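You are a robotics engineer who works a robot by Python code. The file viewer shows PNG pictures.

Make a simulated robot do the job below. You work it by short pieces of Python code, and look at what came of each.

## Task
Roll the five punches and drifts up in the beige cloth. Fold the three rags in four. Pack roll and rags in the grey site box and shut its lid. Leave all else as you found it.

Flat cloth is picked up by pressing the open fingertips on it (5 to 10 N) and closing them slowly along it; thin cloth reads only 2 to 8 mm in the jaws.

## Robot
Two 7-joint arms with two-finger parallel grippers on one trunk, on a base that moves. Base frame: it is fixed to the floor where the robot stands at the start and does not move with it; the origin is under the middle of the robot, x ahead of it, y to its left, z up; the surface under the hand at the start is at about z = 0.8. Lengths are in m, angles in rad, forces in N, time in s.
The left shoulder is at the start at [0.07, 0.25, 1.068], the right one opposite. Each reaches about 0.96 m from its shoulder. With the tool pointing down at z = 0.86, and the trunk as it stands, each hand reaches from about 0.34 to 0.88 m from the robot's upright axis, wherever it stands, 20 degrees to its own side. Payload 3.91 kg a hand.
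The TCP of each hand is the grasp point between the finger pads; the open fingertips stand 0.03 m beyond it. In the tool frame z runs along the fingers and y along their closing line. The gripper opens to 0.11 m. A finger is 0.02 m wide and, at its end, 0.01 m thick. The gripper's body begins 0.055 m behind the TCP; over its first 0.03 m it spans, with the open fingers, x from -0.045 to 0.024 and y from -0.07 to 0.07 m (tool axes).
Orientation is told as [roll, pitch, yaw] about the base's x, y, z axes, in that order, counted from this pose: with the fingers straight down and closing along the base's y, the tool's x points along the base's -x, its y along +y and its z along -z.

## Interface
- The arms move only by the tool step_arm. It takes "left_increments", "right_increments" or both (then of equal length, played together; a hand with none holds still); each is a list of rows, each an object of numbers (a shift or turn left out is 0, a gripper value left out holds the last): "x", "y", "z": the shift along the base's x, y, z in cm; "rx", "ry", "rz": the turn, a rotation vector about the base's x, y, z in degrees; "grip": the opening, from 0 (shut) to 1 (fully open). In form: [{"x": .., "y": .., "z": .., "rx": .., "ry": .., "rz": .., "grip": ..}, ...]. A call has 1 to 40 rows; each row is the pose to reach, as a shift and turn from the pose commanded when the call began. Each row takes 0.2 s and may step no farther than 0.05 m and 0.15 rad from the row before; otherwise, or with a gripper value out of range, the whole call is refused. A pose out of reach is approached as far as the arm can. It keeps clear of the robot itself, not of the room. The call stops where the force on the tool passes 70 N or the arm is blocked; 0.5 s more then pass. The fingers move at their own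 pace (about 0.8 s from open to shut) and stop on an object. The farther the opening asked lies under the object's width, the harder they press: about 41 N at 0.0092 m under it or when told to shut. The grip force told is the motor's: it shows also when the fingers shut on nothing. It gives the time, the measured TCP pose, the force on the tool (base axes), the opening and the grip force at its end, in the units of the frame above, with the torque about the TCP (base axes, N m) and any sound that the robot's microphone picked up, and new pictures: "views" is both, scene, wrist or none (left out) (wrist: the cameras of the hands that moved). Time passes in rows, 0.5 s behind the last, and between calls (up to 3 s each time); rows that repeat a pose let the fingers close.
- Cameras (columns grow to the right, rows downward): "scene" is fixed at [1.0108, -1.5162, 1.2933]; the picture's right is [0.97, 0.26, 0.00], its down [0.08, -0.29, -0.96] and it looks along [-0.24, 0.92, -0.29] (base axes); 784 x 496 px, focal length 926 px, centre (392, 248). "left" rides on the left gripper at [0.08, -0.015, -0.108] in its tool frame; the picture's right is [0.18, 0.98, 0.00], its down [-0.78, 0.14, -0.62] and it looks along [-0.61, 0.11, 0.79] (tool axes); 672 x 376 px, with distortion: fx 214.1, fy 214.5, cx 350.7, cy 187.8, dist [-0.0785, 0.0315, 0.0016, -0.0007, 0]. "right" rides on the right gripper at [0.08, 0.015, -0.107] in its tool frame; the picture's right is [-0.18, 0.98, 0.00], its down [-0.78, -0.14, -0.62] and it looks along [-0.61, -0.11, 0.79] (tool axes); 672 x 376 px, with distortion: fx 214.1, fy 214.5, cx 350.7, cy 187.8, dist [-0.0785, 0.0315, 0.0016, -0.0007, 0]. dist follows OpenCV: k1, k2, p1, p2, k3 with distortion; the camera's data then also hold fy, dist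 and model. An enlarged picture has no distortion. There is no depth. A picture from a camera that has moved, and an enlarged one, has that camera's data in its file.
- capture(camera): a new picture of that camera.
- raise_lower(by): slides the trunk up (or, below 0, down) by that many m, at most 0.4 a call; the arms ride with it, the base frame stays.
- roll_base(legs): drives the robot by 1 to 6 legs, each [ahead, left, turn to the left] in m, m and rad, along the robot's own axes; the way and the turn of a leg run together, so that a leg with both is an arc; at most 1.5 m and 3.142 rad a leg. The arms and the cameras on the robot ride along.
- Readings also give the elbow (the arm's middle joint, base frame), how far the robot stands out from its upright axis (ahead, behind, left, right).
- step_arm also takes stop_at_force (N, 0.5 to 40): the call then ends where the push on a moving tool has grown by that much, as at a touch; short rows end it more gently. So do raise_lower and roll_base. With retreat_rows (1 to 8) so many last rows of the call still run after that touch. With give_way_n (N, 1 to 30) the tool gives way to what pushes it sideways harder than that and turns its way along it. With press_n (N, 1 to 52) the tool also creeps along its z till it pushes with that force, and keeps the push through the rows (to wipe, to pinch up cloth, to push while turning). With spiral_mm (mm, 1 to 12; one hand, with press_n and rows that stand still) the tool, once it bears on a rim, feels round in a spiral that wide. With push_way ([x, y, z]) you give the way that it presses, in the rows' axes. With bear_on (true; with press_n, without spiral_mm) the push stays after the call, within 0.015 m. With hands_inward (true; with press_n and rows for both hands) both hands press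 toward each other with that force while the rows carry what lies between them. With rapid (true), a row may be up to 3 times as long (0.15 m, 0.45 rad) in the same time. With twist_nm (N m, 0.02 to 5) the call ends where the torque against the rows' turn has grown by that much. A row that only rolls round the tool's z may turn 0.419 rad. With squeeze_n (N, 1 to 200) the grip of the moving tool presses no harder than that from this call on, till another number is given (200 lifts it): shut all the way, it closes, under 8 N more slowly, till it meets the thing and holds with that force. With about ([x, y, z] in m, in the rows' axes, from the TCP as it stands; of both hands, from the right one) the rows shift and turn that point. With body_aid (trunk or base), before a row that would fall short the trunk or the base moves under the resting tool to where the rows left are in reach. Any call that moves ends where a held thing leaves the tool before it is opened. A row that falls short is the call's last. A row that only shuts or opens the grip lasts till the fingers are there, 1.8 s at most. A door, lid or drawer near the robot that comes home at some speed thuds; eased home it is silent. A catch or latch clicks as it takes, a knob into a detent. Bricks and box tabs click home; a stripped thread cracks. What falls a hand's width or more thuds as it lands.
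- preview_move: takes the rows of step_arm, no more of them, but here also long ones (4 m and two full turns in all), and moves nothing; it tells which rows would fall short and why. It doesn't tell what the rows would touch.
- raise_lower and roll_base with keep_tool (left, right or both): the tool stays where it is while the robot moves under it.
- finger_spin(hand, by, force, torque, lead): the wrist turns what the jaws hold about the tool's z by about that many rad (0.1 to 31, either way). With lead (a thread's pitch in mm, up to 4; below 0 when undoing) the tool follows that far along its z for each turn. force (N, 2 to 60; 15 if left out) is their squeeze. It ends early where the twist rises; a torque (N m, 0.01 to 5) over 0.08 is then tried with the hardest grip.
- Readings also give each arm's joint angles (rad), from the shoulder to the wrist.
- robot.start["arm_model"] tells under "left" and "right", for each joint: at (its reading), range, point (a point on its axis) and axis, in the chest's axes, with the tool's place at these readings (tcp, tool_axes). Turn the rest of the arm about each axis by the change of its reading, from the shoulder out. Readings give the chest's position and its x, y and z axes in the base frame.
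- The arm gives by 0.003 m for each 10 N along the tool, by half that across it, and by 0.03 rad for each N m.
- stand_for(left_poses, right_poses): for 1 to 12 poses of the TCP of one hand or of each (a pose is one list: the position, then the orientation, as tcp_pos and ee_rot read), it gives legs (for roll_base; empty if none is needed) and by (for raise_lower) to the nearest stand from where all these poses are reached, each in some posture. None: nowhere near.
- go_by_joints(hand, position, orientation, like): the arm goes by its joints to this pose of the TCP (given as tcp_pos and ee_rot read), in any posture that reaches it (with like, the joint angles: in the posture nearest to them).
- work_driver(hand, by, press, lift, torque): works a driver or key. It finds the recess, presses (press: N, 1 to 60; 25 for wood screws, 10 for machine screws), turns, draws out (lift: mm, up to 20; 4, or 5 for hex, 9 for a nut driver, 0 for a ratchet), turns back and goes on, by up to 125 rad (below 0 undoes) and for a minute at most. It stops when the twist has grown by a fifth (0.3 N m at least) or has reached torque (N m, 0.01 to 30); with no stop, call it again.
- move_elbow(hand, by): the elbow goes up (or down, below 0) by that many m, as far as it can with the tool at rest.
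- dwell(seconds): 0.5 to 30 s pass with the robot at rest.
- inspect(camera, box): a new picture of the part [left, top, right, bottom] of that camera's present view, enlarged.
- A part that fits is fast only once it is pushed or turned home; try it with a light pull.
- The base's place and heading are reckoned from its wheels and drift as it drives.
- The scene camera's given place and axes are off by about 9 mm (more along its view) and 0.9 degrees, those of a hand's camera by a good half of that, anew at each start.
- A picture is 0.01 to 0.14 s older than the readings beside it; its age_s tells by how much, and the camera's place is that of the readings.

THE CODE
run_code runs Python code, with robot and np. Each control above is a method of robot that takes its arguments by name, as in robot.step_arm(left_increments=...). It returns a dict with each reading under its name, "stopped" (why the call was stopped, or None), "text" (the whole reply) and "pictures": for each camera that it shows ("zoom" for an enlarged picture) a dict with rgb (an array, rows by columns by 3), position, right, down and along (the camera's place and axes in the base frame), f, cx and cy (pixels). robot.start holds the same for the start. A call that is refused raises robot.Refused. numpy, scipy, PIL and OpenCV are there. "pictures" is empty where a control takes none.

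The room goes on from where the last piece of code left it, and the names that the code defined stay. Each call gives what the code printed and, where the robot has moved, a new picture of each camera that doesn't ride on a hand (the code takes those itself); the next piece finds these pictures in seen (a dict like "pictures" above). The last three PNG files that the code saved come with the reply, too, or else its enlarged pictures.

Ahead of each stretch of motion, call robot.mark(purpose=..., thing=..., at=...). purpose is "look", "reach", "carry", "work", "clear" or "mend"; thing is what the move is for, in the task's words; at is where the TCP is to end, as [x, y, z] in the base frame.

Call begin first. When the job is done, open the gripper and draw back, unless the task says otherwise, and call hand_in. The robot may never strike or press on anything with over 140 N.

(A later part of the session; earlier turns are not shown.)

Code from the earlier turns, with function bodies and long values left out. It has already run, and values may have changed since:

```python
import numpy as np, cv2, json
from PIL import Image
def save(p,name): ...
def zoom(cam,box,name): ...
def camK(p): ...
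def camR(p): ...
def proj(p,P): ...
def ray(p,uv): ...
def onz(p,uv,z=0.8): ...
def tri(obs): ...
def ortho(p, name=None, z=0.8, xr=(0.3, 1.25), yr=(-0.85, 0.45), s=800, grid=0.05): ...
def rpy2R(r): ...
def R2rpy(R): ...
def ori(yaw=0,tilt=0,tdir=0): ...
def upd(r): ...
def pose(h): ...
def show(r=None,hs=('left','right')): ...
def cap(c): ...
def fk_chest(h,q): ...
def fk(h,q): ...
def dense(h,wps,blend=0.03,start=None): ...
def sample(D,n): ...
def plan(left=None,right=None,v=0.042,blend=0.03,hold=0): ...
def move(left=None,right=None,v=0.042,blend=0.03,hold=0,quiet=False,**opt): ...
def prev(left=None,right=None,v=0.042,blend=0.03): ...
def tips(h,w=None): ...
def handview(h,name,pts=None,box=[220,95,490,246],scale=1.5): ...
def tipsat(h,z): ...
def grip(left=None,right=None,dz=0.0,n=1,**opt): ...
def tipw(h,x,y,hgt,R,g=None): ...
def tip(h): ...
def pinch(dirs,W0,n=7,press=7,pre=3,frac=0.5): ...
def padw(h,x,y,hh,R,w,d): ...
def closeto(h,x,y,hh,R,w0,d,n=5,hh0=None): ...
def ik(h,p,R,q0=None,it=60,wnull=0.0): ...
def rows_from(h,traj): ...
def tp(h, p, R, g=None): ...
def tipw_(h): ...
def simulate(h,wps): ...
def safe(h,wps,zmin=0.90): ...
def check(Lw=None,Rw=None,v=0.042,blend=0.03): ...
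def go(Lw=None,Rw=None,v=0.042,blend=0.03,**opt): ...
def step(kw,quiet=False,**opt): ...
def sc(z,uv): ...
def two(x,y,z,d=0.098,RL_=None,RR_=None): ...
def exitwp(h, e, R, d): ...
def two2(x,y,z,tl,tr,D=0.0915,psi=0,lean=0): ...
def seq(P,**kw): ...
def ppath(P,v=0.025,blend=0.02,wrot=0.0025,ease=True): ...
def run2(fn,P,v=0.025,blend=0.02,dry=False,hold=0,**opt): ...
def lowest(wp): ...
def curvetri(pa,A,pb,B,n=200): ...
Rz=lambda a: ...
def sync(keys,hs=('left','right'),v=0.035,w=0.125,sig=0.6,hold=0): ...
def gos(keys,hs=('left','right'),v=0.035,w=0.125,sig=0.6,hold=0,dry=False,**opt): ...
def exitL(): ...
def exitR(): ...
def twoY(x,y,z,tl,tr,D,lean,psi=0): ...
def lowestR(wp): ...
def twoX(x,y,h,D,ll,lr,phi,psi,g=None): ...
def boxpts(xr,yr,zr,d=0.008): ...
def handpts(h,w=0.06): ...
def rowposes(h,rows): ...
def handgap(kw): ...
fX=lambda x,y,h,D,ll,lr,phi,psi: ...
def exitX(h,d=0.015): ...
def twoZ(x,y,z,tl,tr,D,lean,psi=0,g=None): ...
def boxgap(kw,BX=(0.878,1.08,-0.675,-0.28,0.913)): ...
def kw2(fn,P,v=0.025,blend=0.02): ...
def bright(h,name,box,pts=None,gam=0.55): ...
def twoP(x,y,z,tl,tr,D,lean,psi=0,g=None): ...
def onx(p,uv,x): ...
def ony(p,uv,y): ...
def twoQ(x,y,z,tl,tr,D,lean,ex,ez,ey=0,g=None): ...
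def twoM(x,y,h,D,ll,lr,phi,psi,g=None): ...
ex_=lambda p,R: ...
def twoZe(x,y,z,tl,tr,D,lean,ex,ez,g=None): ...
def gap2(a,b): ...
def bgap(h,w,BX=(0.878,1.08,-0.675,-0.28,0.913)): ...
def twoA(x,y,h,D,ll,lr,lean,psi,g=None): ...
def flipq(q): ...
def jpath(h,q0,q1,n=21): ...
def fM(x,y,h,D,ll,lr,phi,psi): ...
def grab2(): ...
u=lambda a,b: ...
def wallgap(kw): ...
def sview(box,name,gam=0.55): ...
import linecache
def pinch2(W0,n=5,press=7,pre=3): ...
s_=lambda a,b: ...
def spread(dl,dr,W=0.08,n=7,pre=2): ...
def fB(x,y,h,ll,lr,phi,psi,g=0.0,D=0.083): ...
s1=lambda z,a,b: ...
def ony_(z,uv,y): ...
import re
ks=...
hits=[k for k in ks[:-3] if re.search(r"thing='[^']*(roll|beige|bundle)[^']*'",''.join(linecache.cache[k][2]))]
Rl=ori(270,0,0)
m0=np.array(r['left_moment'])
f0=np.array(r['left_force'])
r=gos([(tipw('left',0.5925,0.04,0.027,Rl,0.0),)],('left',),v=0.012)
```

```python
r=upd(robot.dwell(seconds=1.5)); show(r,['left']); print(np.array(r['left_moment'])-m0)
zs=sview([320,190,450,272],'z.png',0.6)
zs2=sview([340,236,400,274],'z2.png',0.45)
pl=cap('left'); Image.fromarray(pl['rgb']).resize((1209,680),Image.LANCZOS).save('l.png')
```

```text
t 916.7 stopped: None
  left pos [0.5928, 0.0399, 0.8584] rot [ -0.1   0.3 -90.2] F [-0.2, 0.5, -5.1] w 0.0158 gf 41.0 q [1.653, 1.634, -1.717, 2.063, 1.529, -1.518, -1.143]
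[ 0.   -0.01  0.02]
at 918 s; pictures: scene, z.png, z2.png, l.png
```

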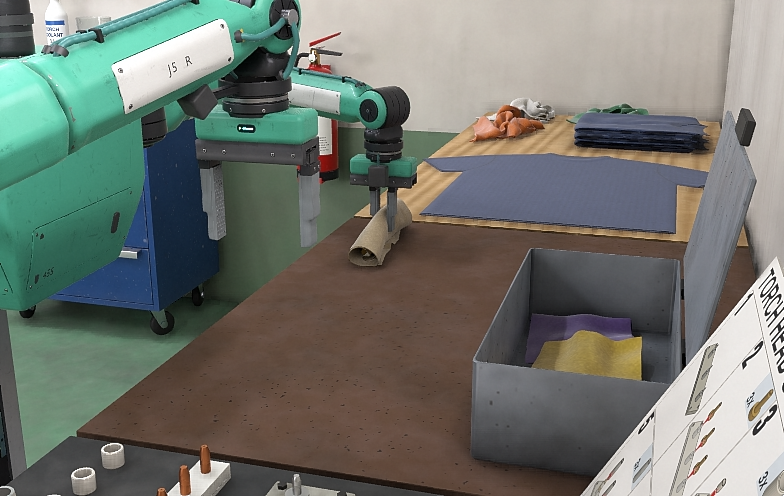

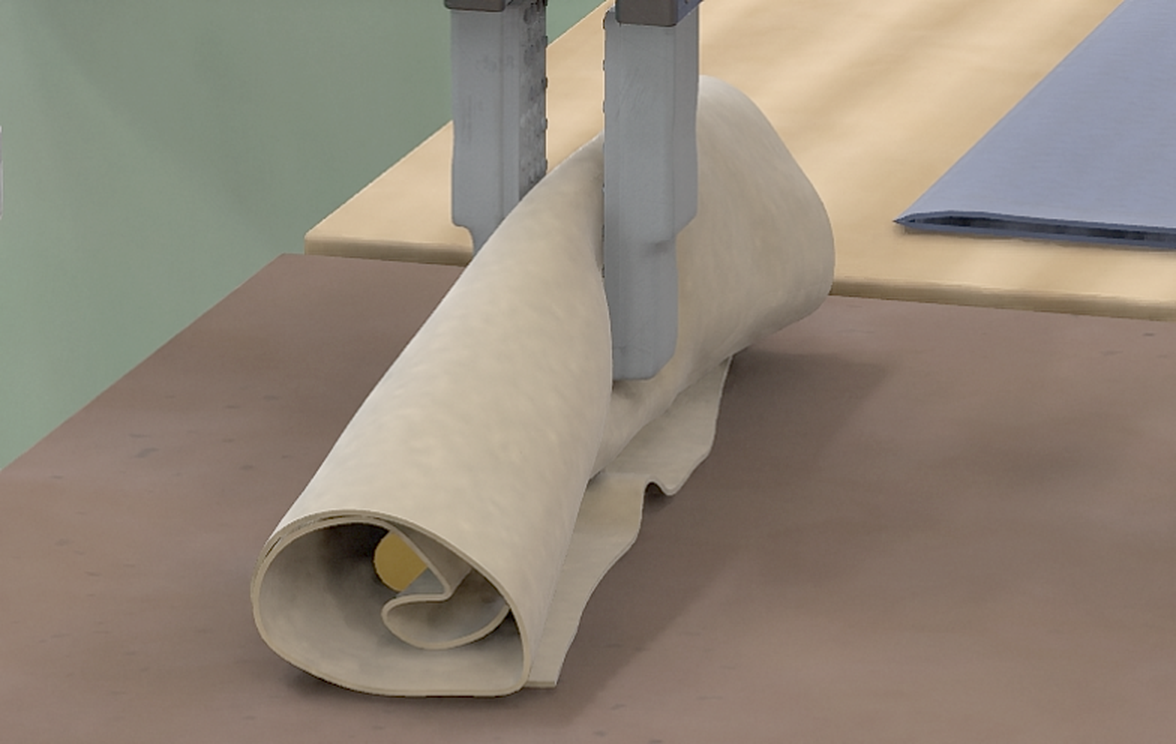

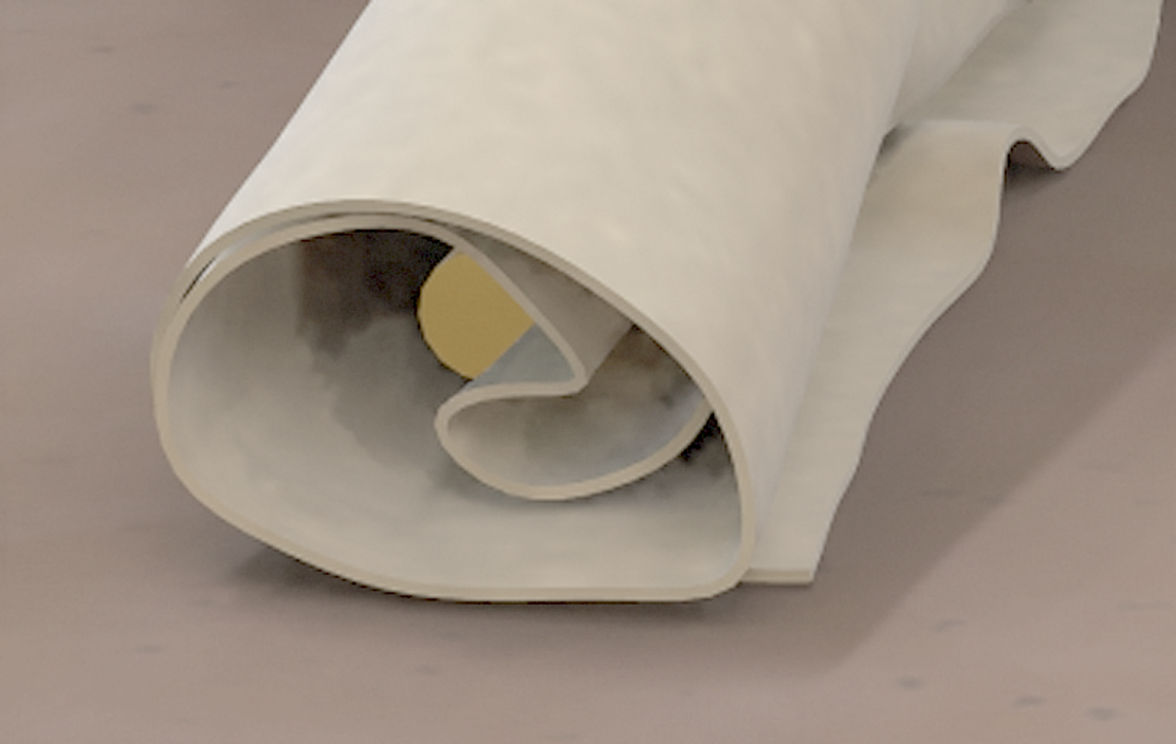

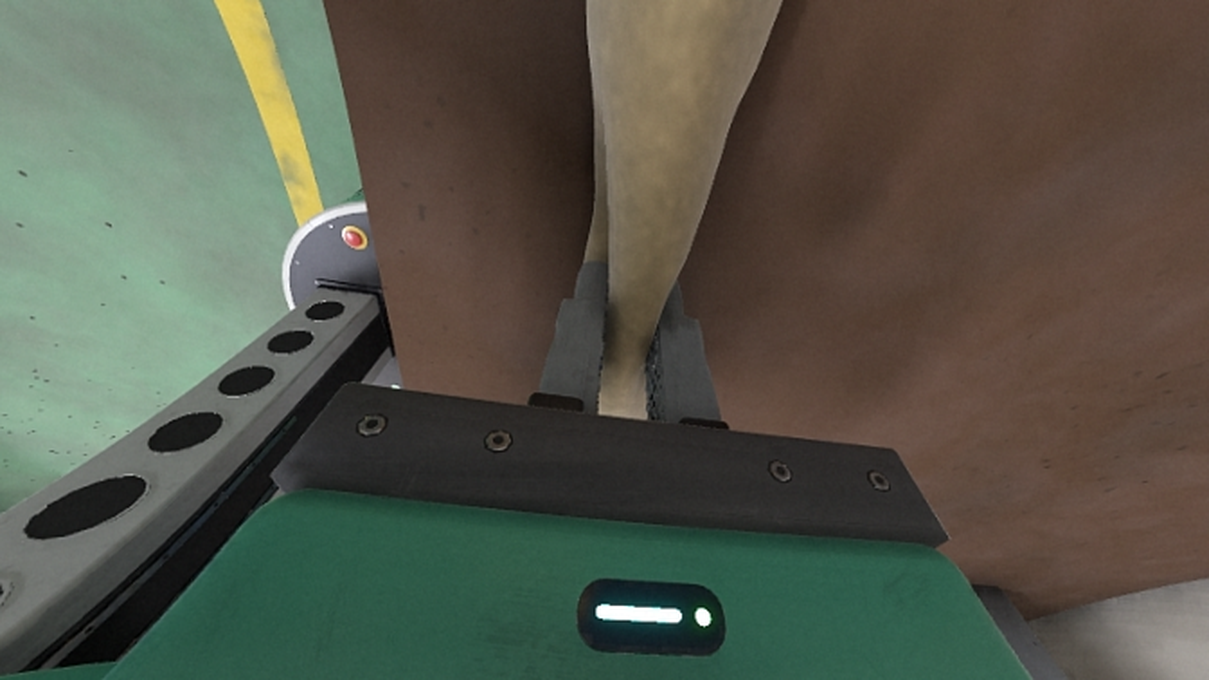

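```python
robot.mark(purpose='carry',thing='roll',at=[0.975,-0.47,0.86])
r=gos([(tipw('left',0.595,0.038,0.075,Rl,0.0),)],('left',),v=0.012)
print(np.array(r['left_moment'])-m0,np.array(r['left_force'])-f0)
zs=sview([310,170,460,265],'z.png',0.6)
```

```text
t 919.3 stopped: None
  left pos [0.5951, 0.0384, 0.9076] rot [ -0.1  -0.2 -89.7] F [-0.1, 0.6, -5.2] w 0.0158 gf 40.3 q [1.698, 1.628, -1.623, 2.058, 1.6, -1.637, -1.134]
[0.02 0.01 0.  ] [ 0.2  0.1 -5.4]
at 920 s; pictures: scene, z.png
```

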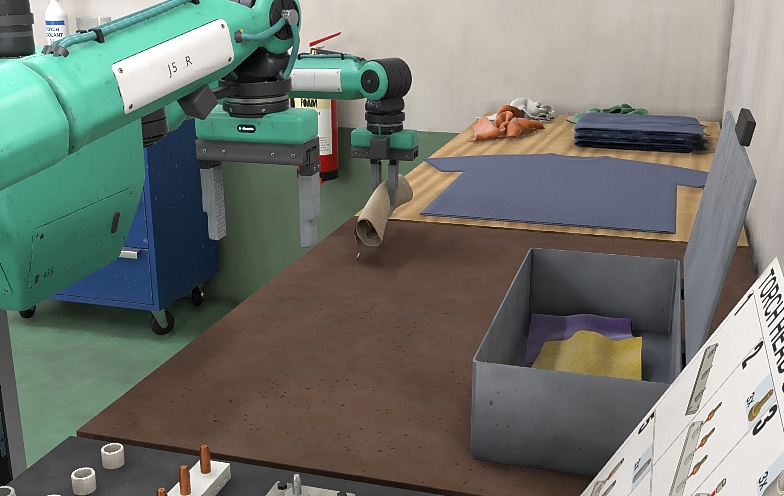

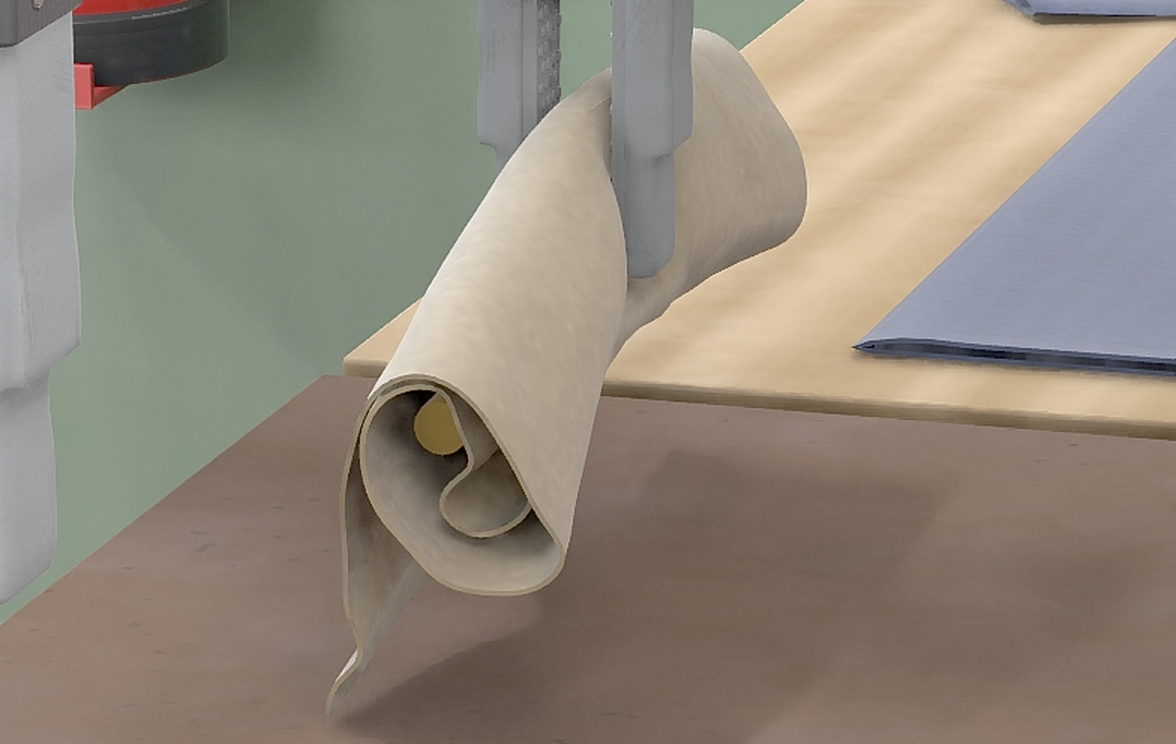

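```python
r=gos([(tipw('left',0.60,0.03,0.15,Rl,0.0),),(tipw('left',0.64,-0.01,0.208,ori(276,0,0),0.0),)],('left',),v=0.022)
print(np.array(r['left_moment'])-m0,np.array(r['left_force'])-f0)
if r['stopped'] is None and r['left_grip_width']>0.012:
    r=upd(robot.roll_base(legs=[[0,0,-0.5]])); show(r); print(r['robot x, y, heading'],r['left_moment'],r['left_elbow'],r['right_elbow'])
zs=sview([430,110,670,262],'z.png',0.7)
pl=cap('left'); Image.fromarray(pl['rgb']).resize((1209,680),Image.LANCZOS).save('l.png')
```

```text
t 922.7 stopped: None
  left pos [0.6399, -0.01, 1.0401] rot [  0.2   0.1 -84. ] F [-0.3, 0.4, -5.1] w 0.0155 gf 40.6 q [1.876, 1.396, -1.478, 1.946, 1.766, -1.911, -0.881]
[ 0.03  0.   -0.01] [ 0.  -0.1 -5.3]
t 924.7 stopped: None
  left pos [0.8097, -0.2933, 1.0397] rot [   0.2    0.1 -113.3] F [0.1, 0.7, -5.0] w 0.0155 gf 40.8 q [1.876, 1.398, -1.478, 1.946, 1.766, -1.911, -0.881]
  right pos [0.4998, -0.8874, 1.0487] rot [ 0.  -0.4 58.6] F [0.2, 0.5, -0.4] w 0.0883 gf 0.1 q [1.824, 0.852, -1.408, 2.035, 1.887, -1.796, -0.298]
[0.1817, -0.4739, -0.513] [-0.07, -0.01, 0.03] [0.629, 0.0069, 1.1039] [0.214, -1.1111, 1.148]
at 926 s; pictures: scene, z.png, l.png
```

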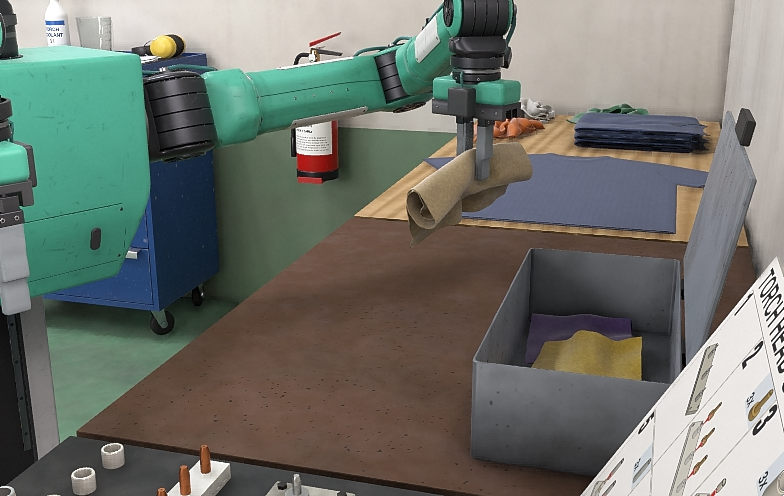

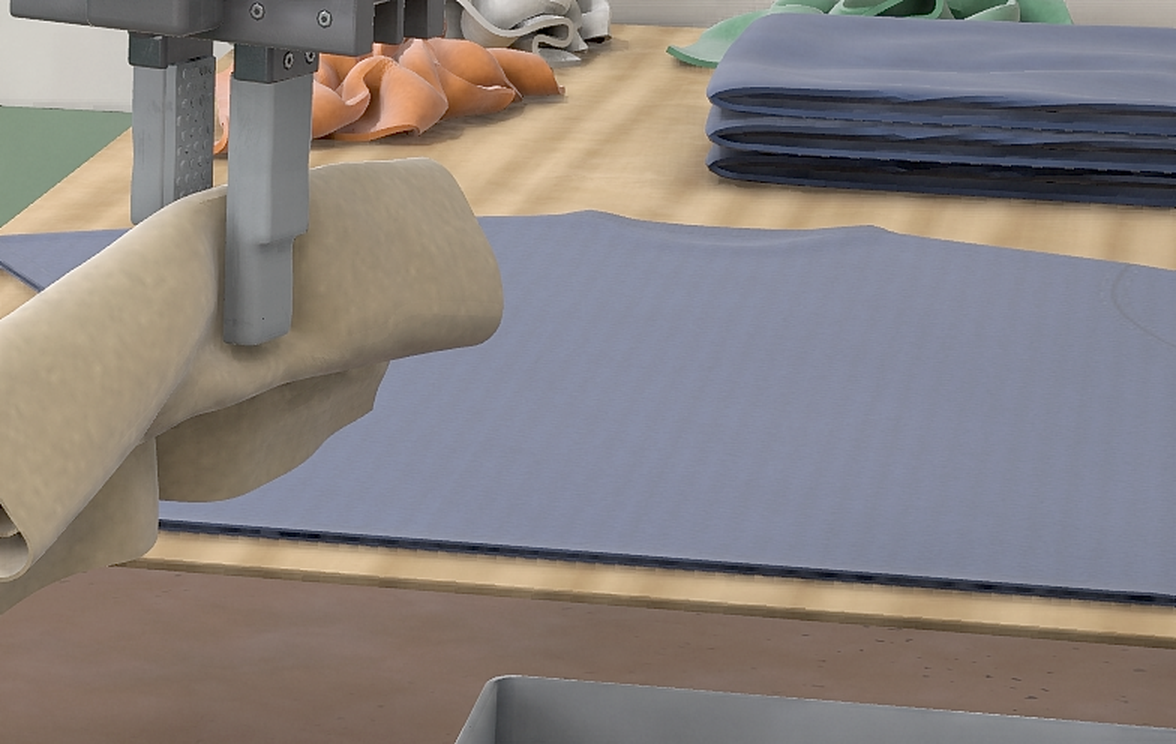

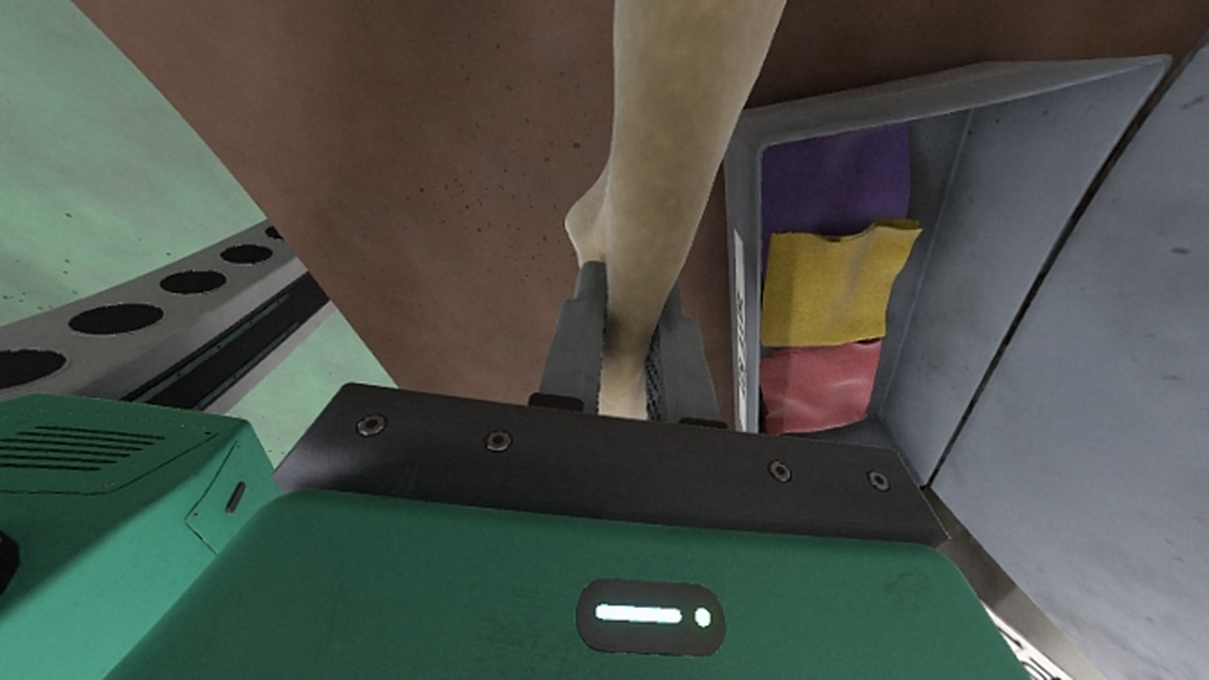

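```python
print(onz(pl,[u(757,143),u(1171,56),u(925,485),u(757,428)],0.906).round(3).tolist())
print('yellow',onz(pl,[u(771,234),u(922,228),u(884,337),u(763,344)],0.818).round(3).tolist())
zs=sview([395,135,555,255],'z.png',0.7)
print(proj(zs,[tipw_('left')])*1.5)
```

```text
[[0.89, -0.274, 0.906], [1.095, -0.283, 0.906], [1.081, -0.697, 0.906], [0.882, -0.536, 0.906]]
yellow [[0.922, -0.377, 0.818], [1.061, -0.401, 0.818], [1.047, -0.528, 0.818], [0.912, -0.506, 0.818]]
[[608.7431 278.7225]]
at 926 s; pictures: z.png
```

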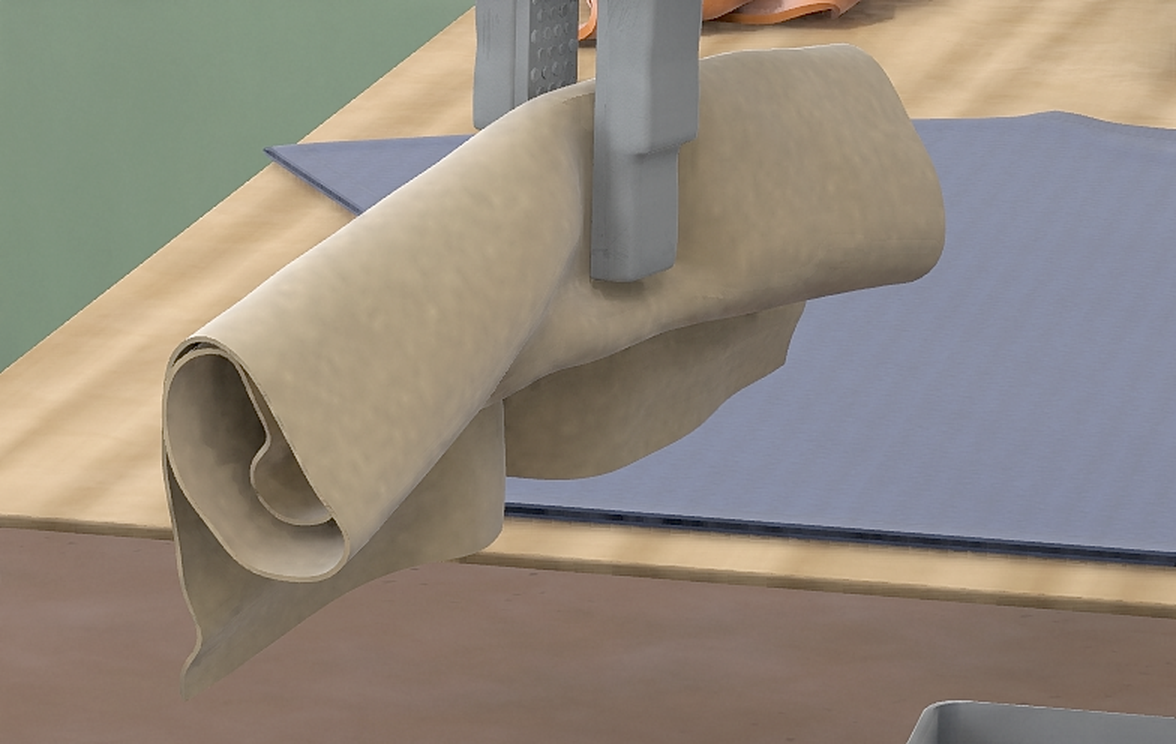

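```python
Rl=ori(268,0,0)
K=[(tipw('left',0.93,-0.42,0.21,ori(262,0,0),0.0),),(tipw('left',1.012,-0.472,0.20,Rl,0.0),),(tipw('left',1.018,-0.472,0.15,Rl,0.0),),(tipw('left',1.018,-0.472,0.102,Rl,0.0),)]
kw=sync(K,('left',),v=0.022); print(wallgap(kw))
r=gos(K,('left',),v=0.022)
print(np.array(r['left_moment'])-m0,np.array(r['left_force'])-f0)
zs=sview([520,270,700,384],'z.png',0.55)
pl=cap('left'); Image.fromarray((255*(pl['rgb']/255.)**0.65).astype(np.uint8)).resize((1209,680),Image.LANCZOS).save('l.png')
```

```text
[0.048]
t 930.2 stopped: None
  left pos [1.0173, -0.4722, 0.9334] rot [  0.2   0.  -92.1] F [0.0, 0.7, -5.1] w 0.0155 gf 41.4 q [1.653, 0.778, -1.576, 1.122, 1.595, -1.639, -0.752]
[-0.01  0.03 -0.02] [ 0.3  0.2 -5.3]
at 931 s; pictures: scene, z.png, l.png
```

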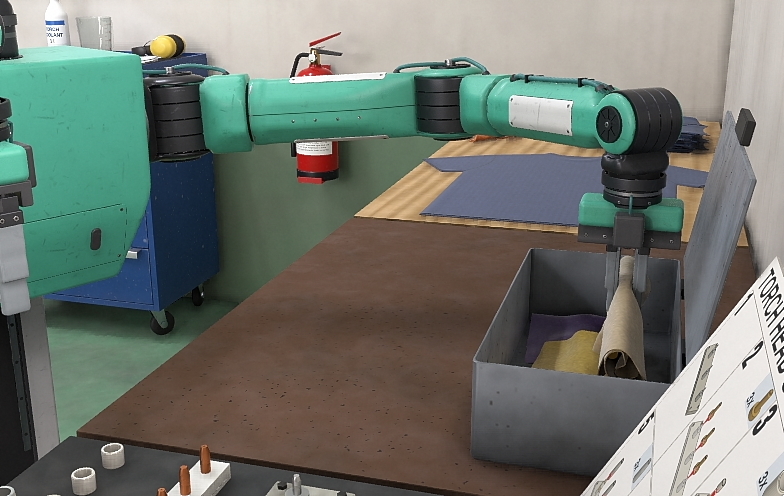

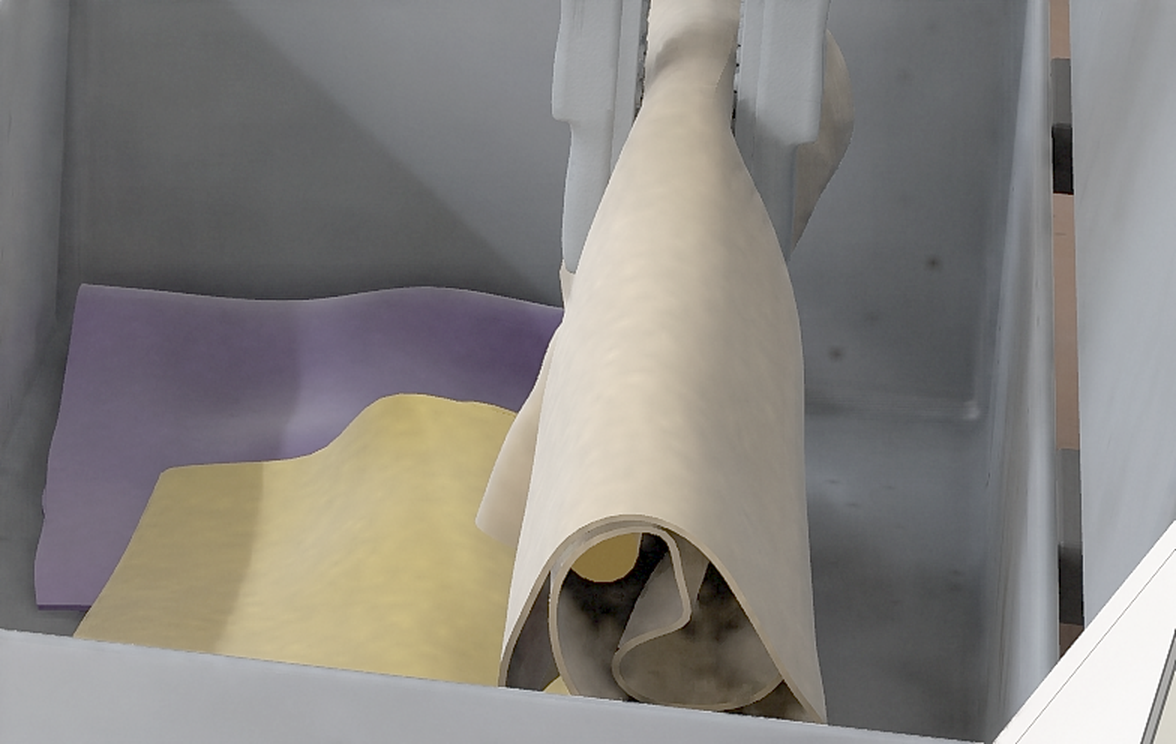

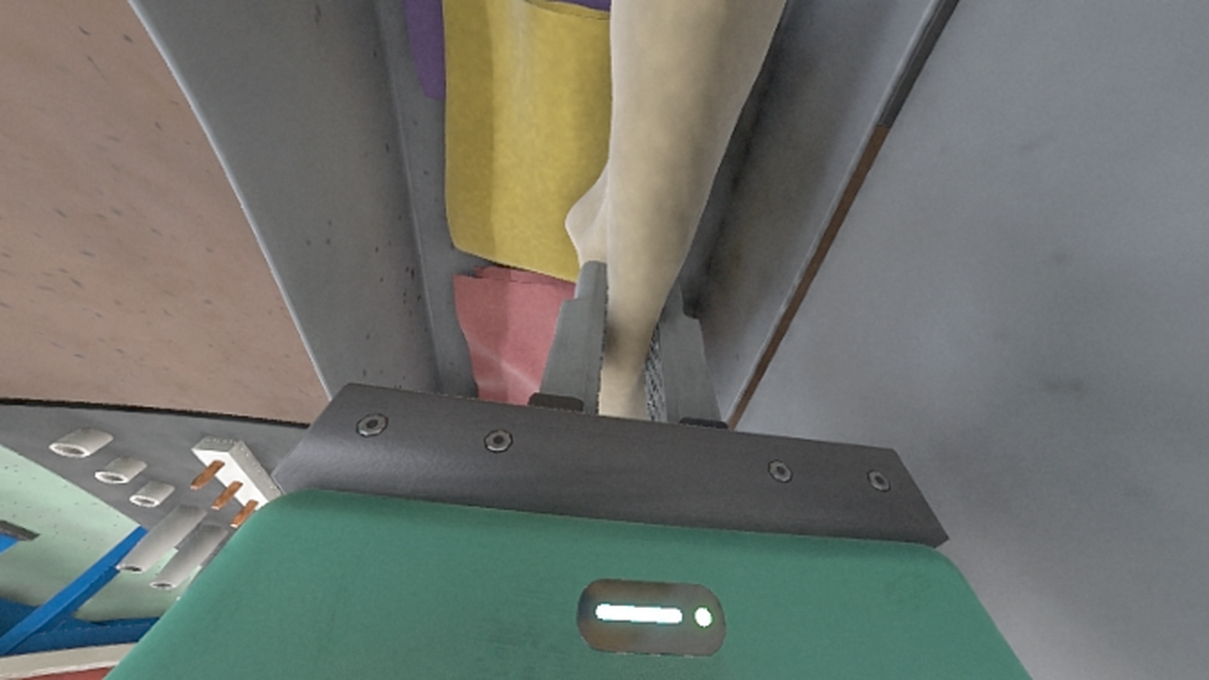

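```python
K=[(tipw('left',1.018,-0.472,0.076,Rl,0.0),),(tipw('left',0.995,-0.472,0.062,Rl,0.0),),(tipw('left',0.970,-0.472,0.052,Rl,0.0),),(tipw('left',0.962,-0.472,0.042,Rl,0.0),)]
kw=sync(K,('left',),v=0.012); print(wallgap(kw))
r=gos(K,('left',),v=0.012)
print(np.array(r['left_moment'])-m0,np.array(r['left_force'])-f0)
zs=sview([510,280,690,394],'z.png',0.55)
pl=cap('left'); Image.fromarray((255*(pl['rgb']/255.)**0.65).astype(np.uint8)).resize((1209,680),Image.LANCZOS).save('l.png')
```

```text
[0.022]
t 933.1 stopped: None
  left pos [0.962, -0.4718, 0.875] rot [ -0.3   0.  -92.1] F [0.3, 0.4, -4.6] w 0.0155 gf 41.1 q [1.581, 0.878, -1.604, 1.379, 1.585, -1.546, -0.597]
[ 0.05  0.04 -0.02] [ 0.6 -0.1 -4.8]
at 933 s; pictures: scene, z.png, l.png
```

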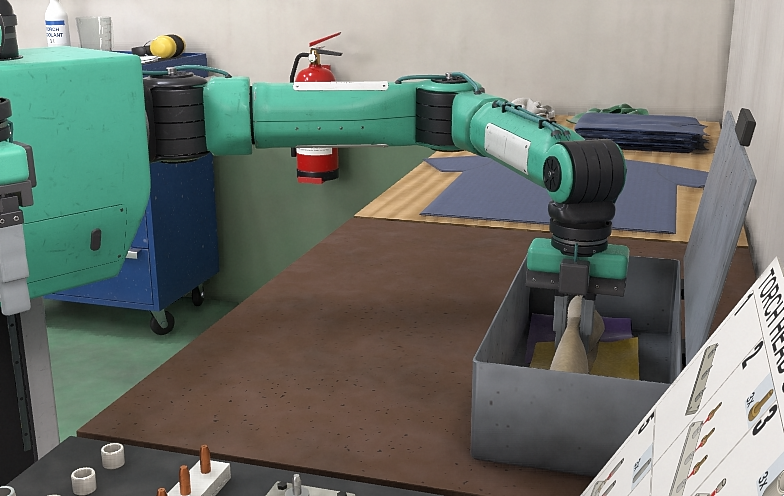

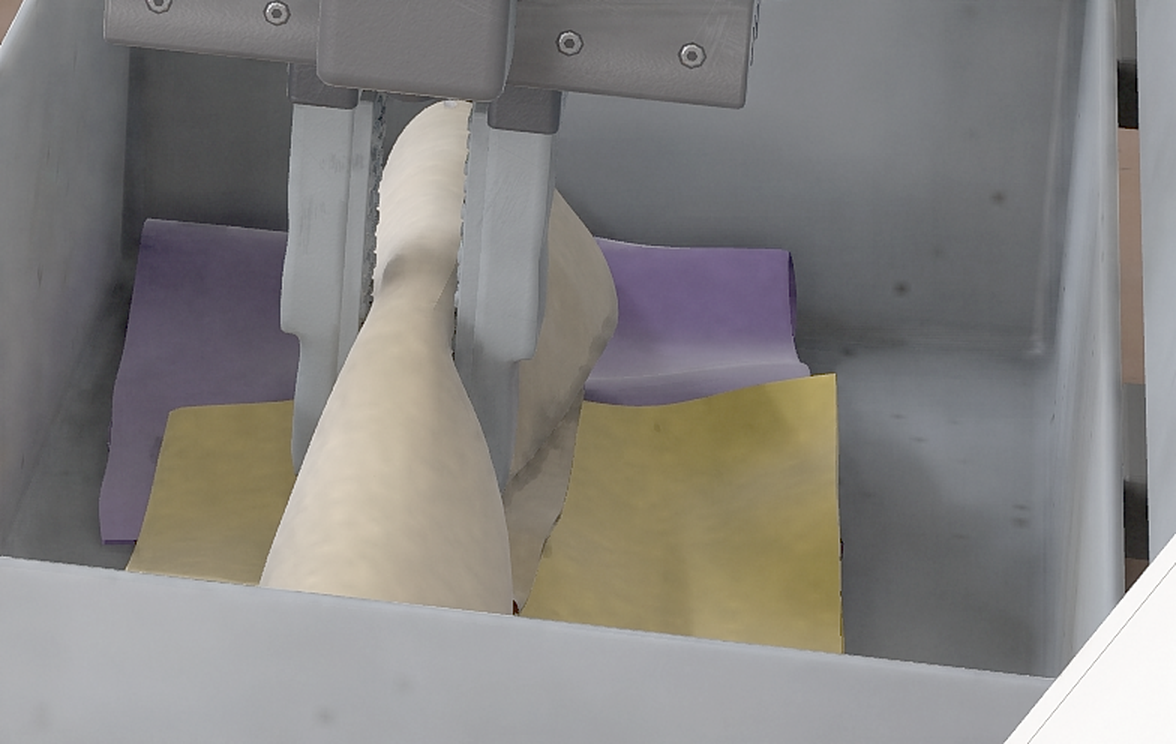

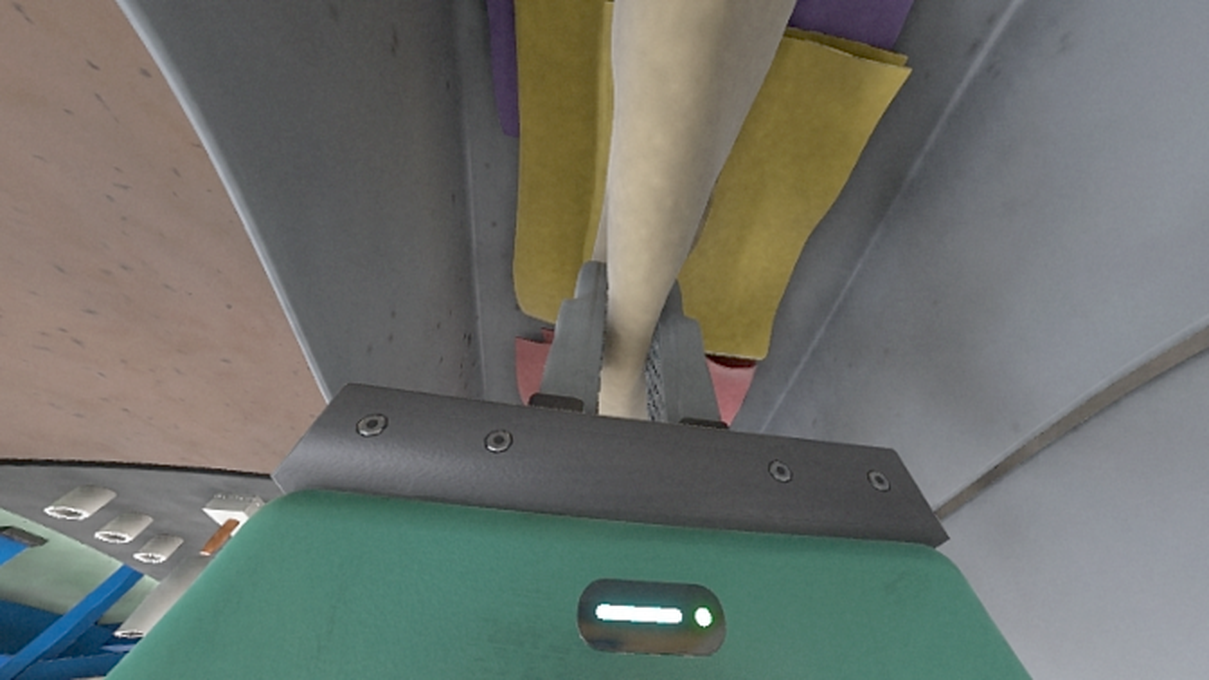

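```python
r=gos([(tipw('left',0.966,-0.472,0.016,Rl,0.0),)],('left',),v=0.004,stop_at_force=5)
print(np.array(r['left_moment'])-m0,np.array(r['left_force'])-f0,tipw_('left'))
zs=sview([510,280,690,394],'z.png',0.55)
```

```text
t 935.2 stopped: stopped in row 7 (left hand): the force on the tool changed by as much as was asked; the commanded pose now lies on the row's line, as far along as the tool got
  left pos [0.9647, -0.473, 0.8603] rot [  0.    0.1 -91.7] F [0.2, 0.5, -2.4] w 0.0155 gf 41.1 q [1.557, 0.871, -1.604, 1.367, 1.567, -1.524, -0.593]
[-0.02  0.03 -0.03] [ 0.5  0.  -2.6] [ 0.9647 -0.4729  0.8303]
at 935 s; pictures: scene, z.png
```

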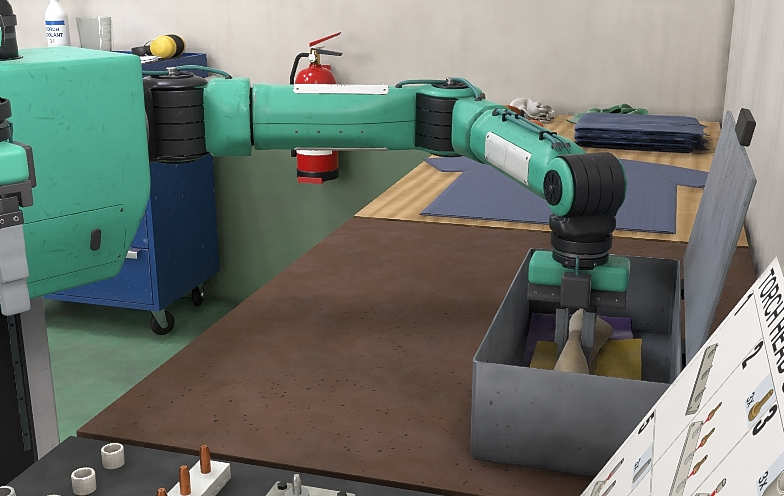

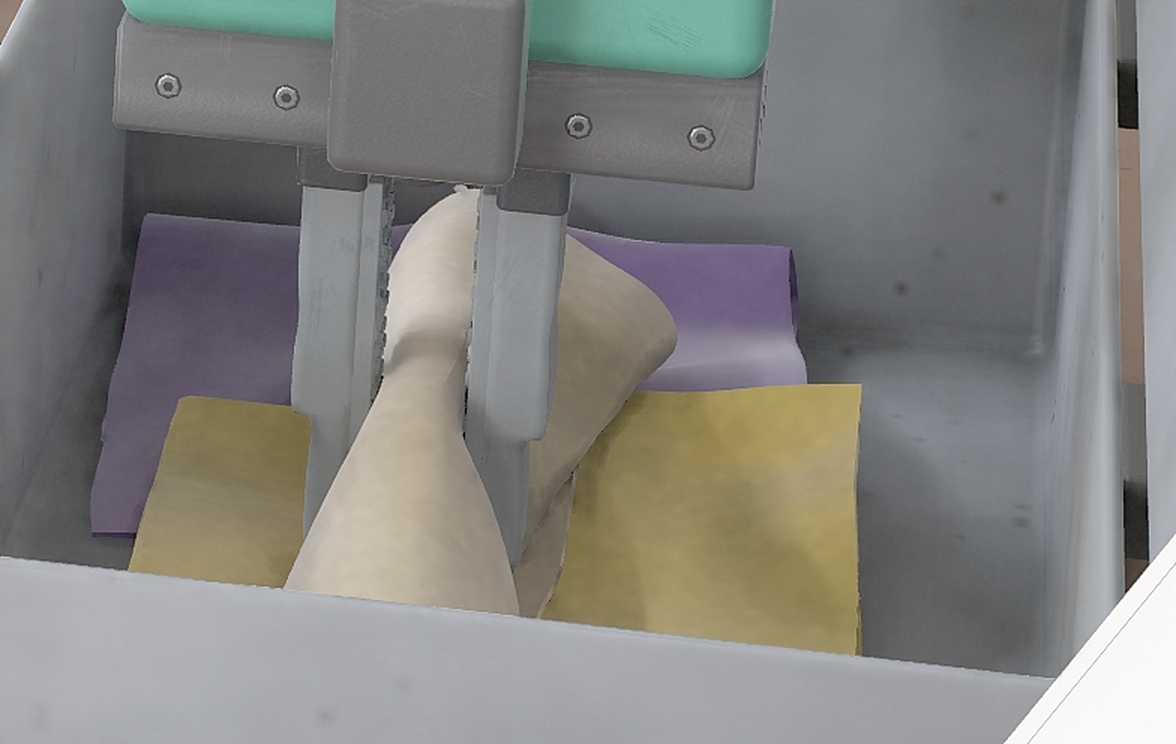

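```python
robot.mark(purpose='clear',thing='roll',at=[0.985,-0.473,0.858])
ws=(0.019,0.024,0.03,0.037,0.045,0.053,0.06)
rows=[dict(x=float((w-0.0155)/2*100),z=-0.2*min(1,(k+1)/2),grip=float(w/0.11)) for k,w in enumerate(ws)]
r=step({'left_increments':rows})
print(np.array(r['left_moment'])-m0,np.array(r['left_force'])-f0,tipw_('left'))
zs=sview([510,280,690,394],'z.png',0.55)
pl=cap('left'); Image.fromarray((255*(pl['rgb']/255.)**0.65).astype(np.uint8)).resize((1209,680),Image.LANCZOS).save('l.png')
```

```text
t 937.6 stopped: None
  left pos [0.9868, -0.4727, 0.8578] rot [  0.2   0.1 -91.7] F [-0.7, 0.5, 0.3] w 0.0598 gf 0.8 q [1.548, 0.836, -1.595, 1.271, 1.564, -1.522, -0.656]
[-0.03  0.07  0.01] [-0.4  0.   0.1] [ 0.9869 -0.4726  0.8278]
at 938 s; pictures: scene, z.png, l.png
```

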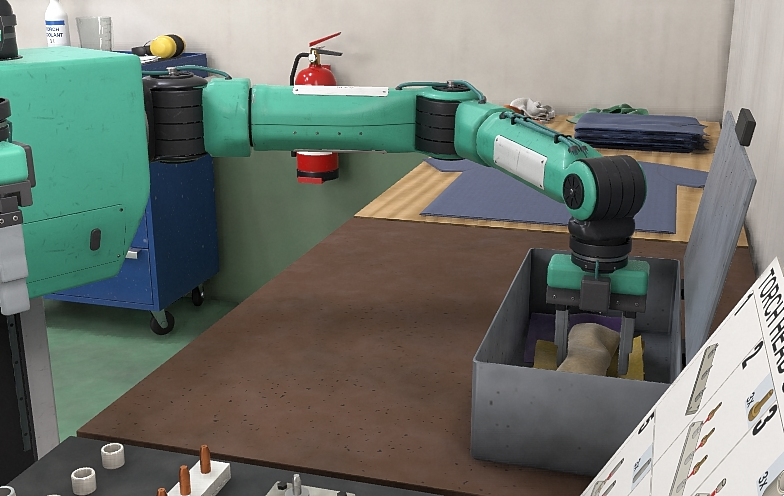

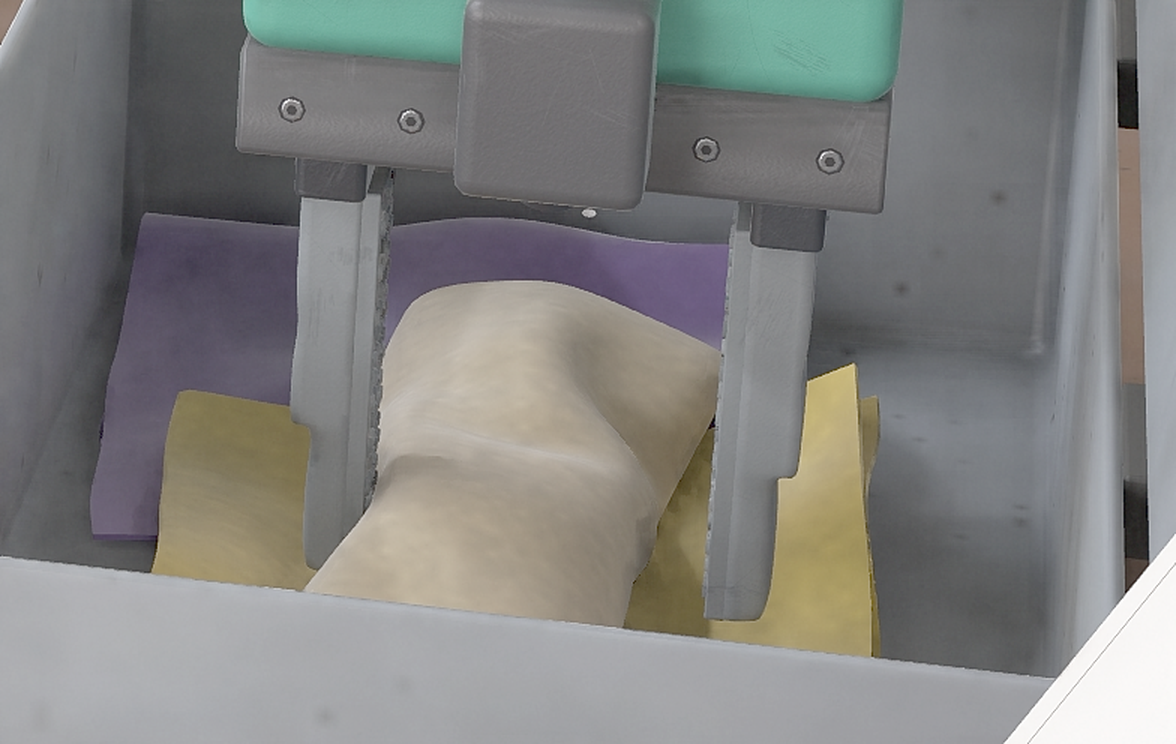

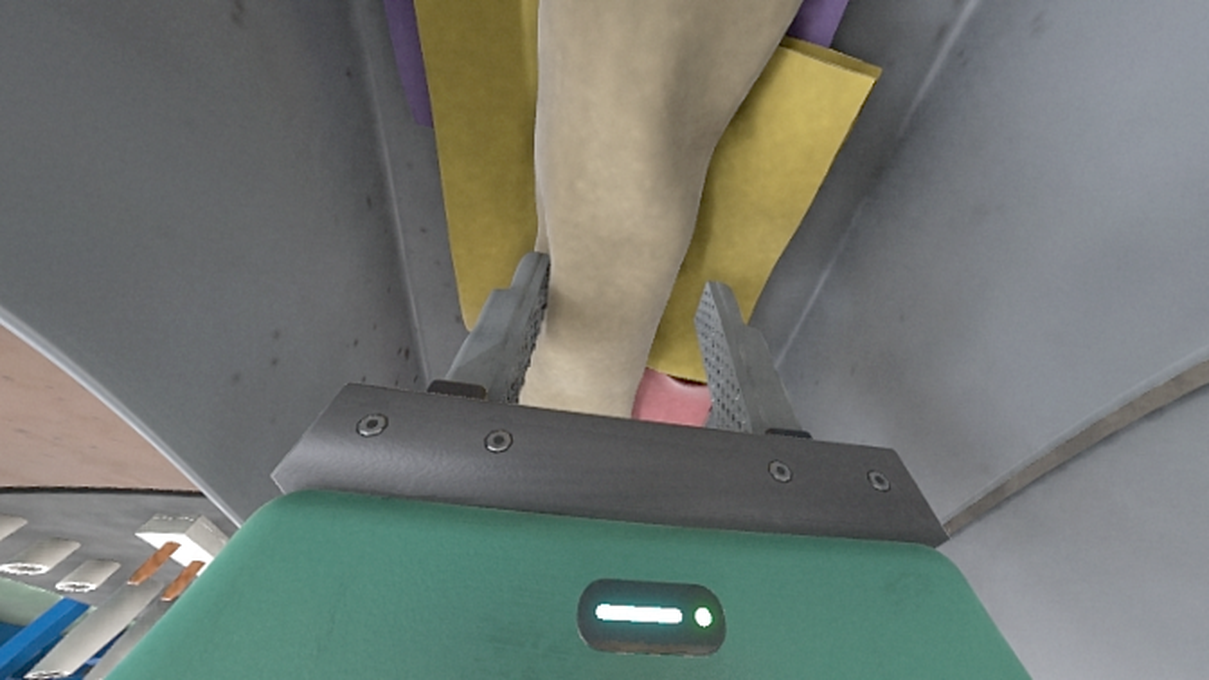

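```python
K=[(tipw('left',0.982,-0.4725,0.029,Rl,0.075),),(tipw('left',0.980,-0.4725,0.07,Rl,0.075),),(tipw('left',0.985,-0.46,0.215,ori(268,8,270),0.075),)]
r=gos(K,('left',),v=0.02)
zs=sview([510,280,690,394],'z.png',0.55)
zl=bright('left','l.png',[170,20,560,240],gam=0.6)
```

```text
t 940.3 stopped: None
  left pos [0.9858, -0.4553, 1.0463] rot [  0.3  -8.  -92.1] F [0.1, 0.8, 0.0] w 0.0747 gf 0.1 q [1.778, 0.874, -1.475, 1.232, 1.703, -1.742, -0.707]
at 940 s; pictures: scene, z.png, l.png
```

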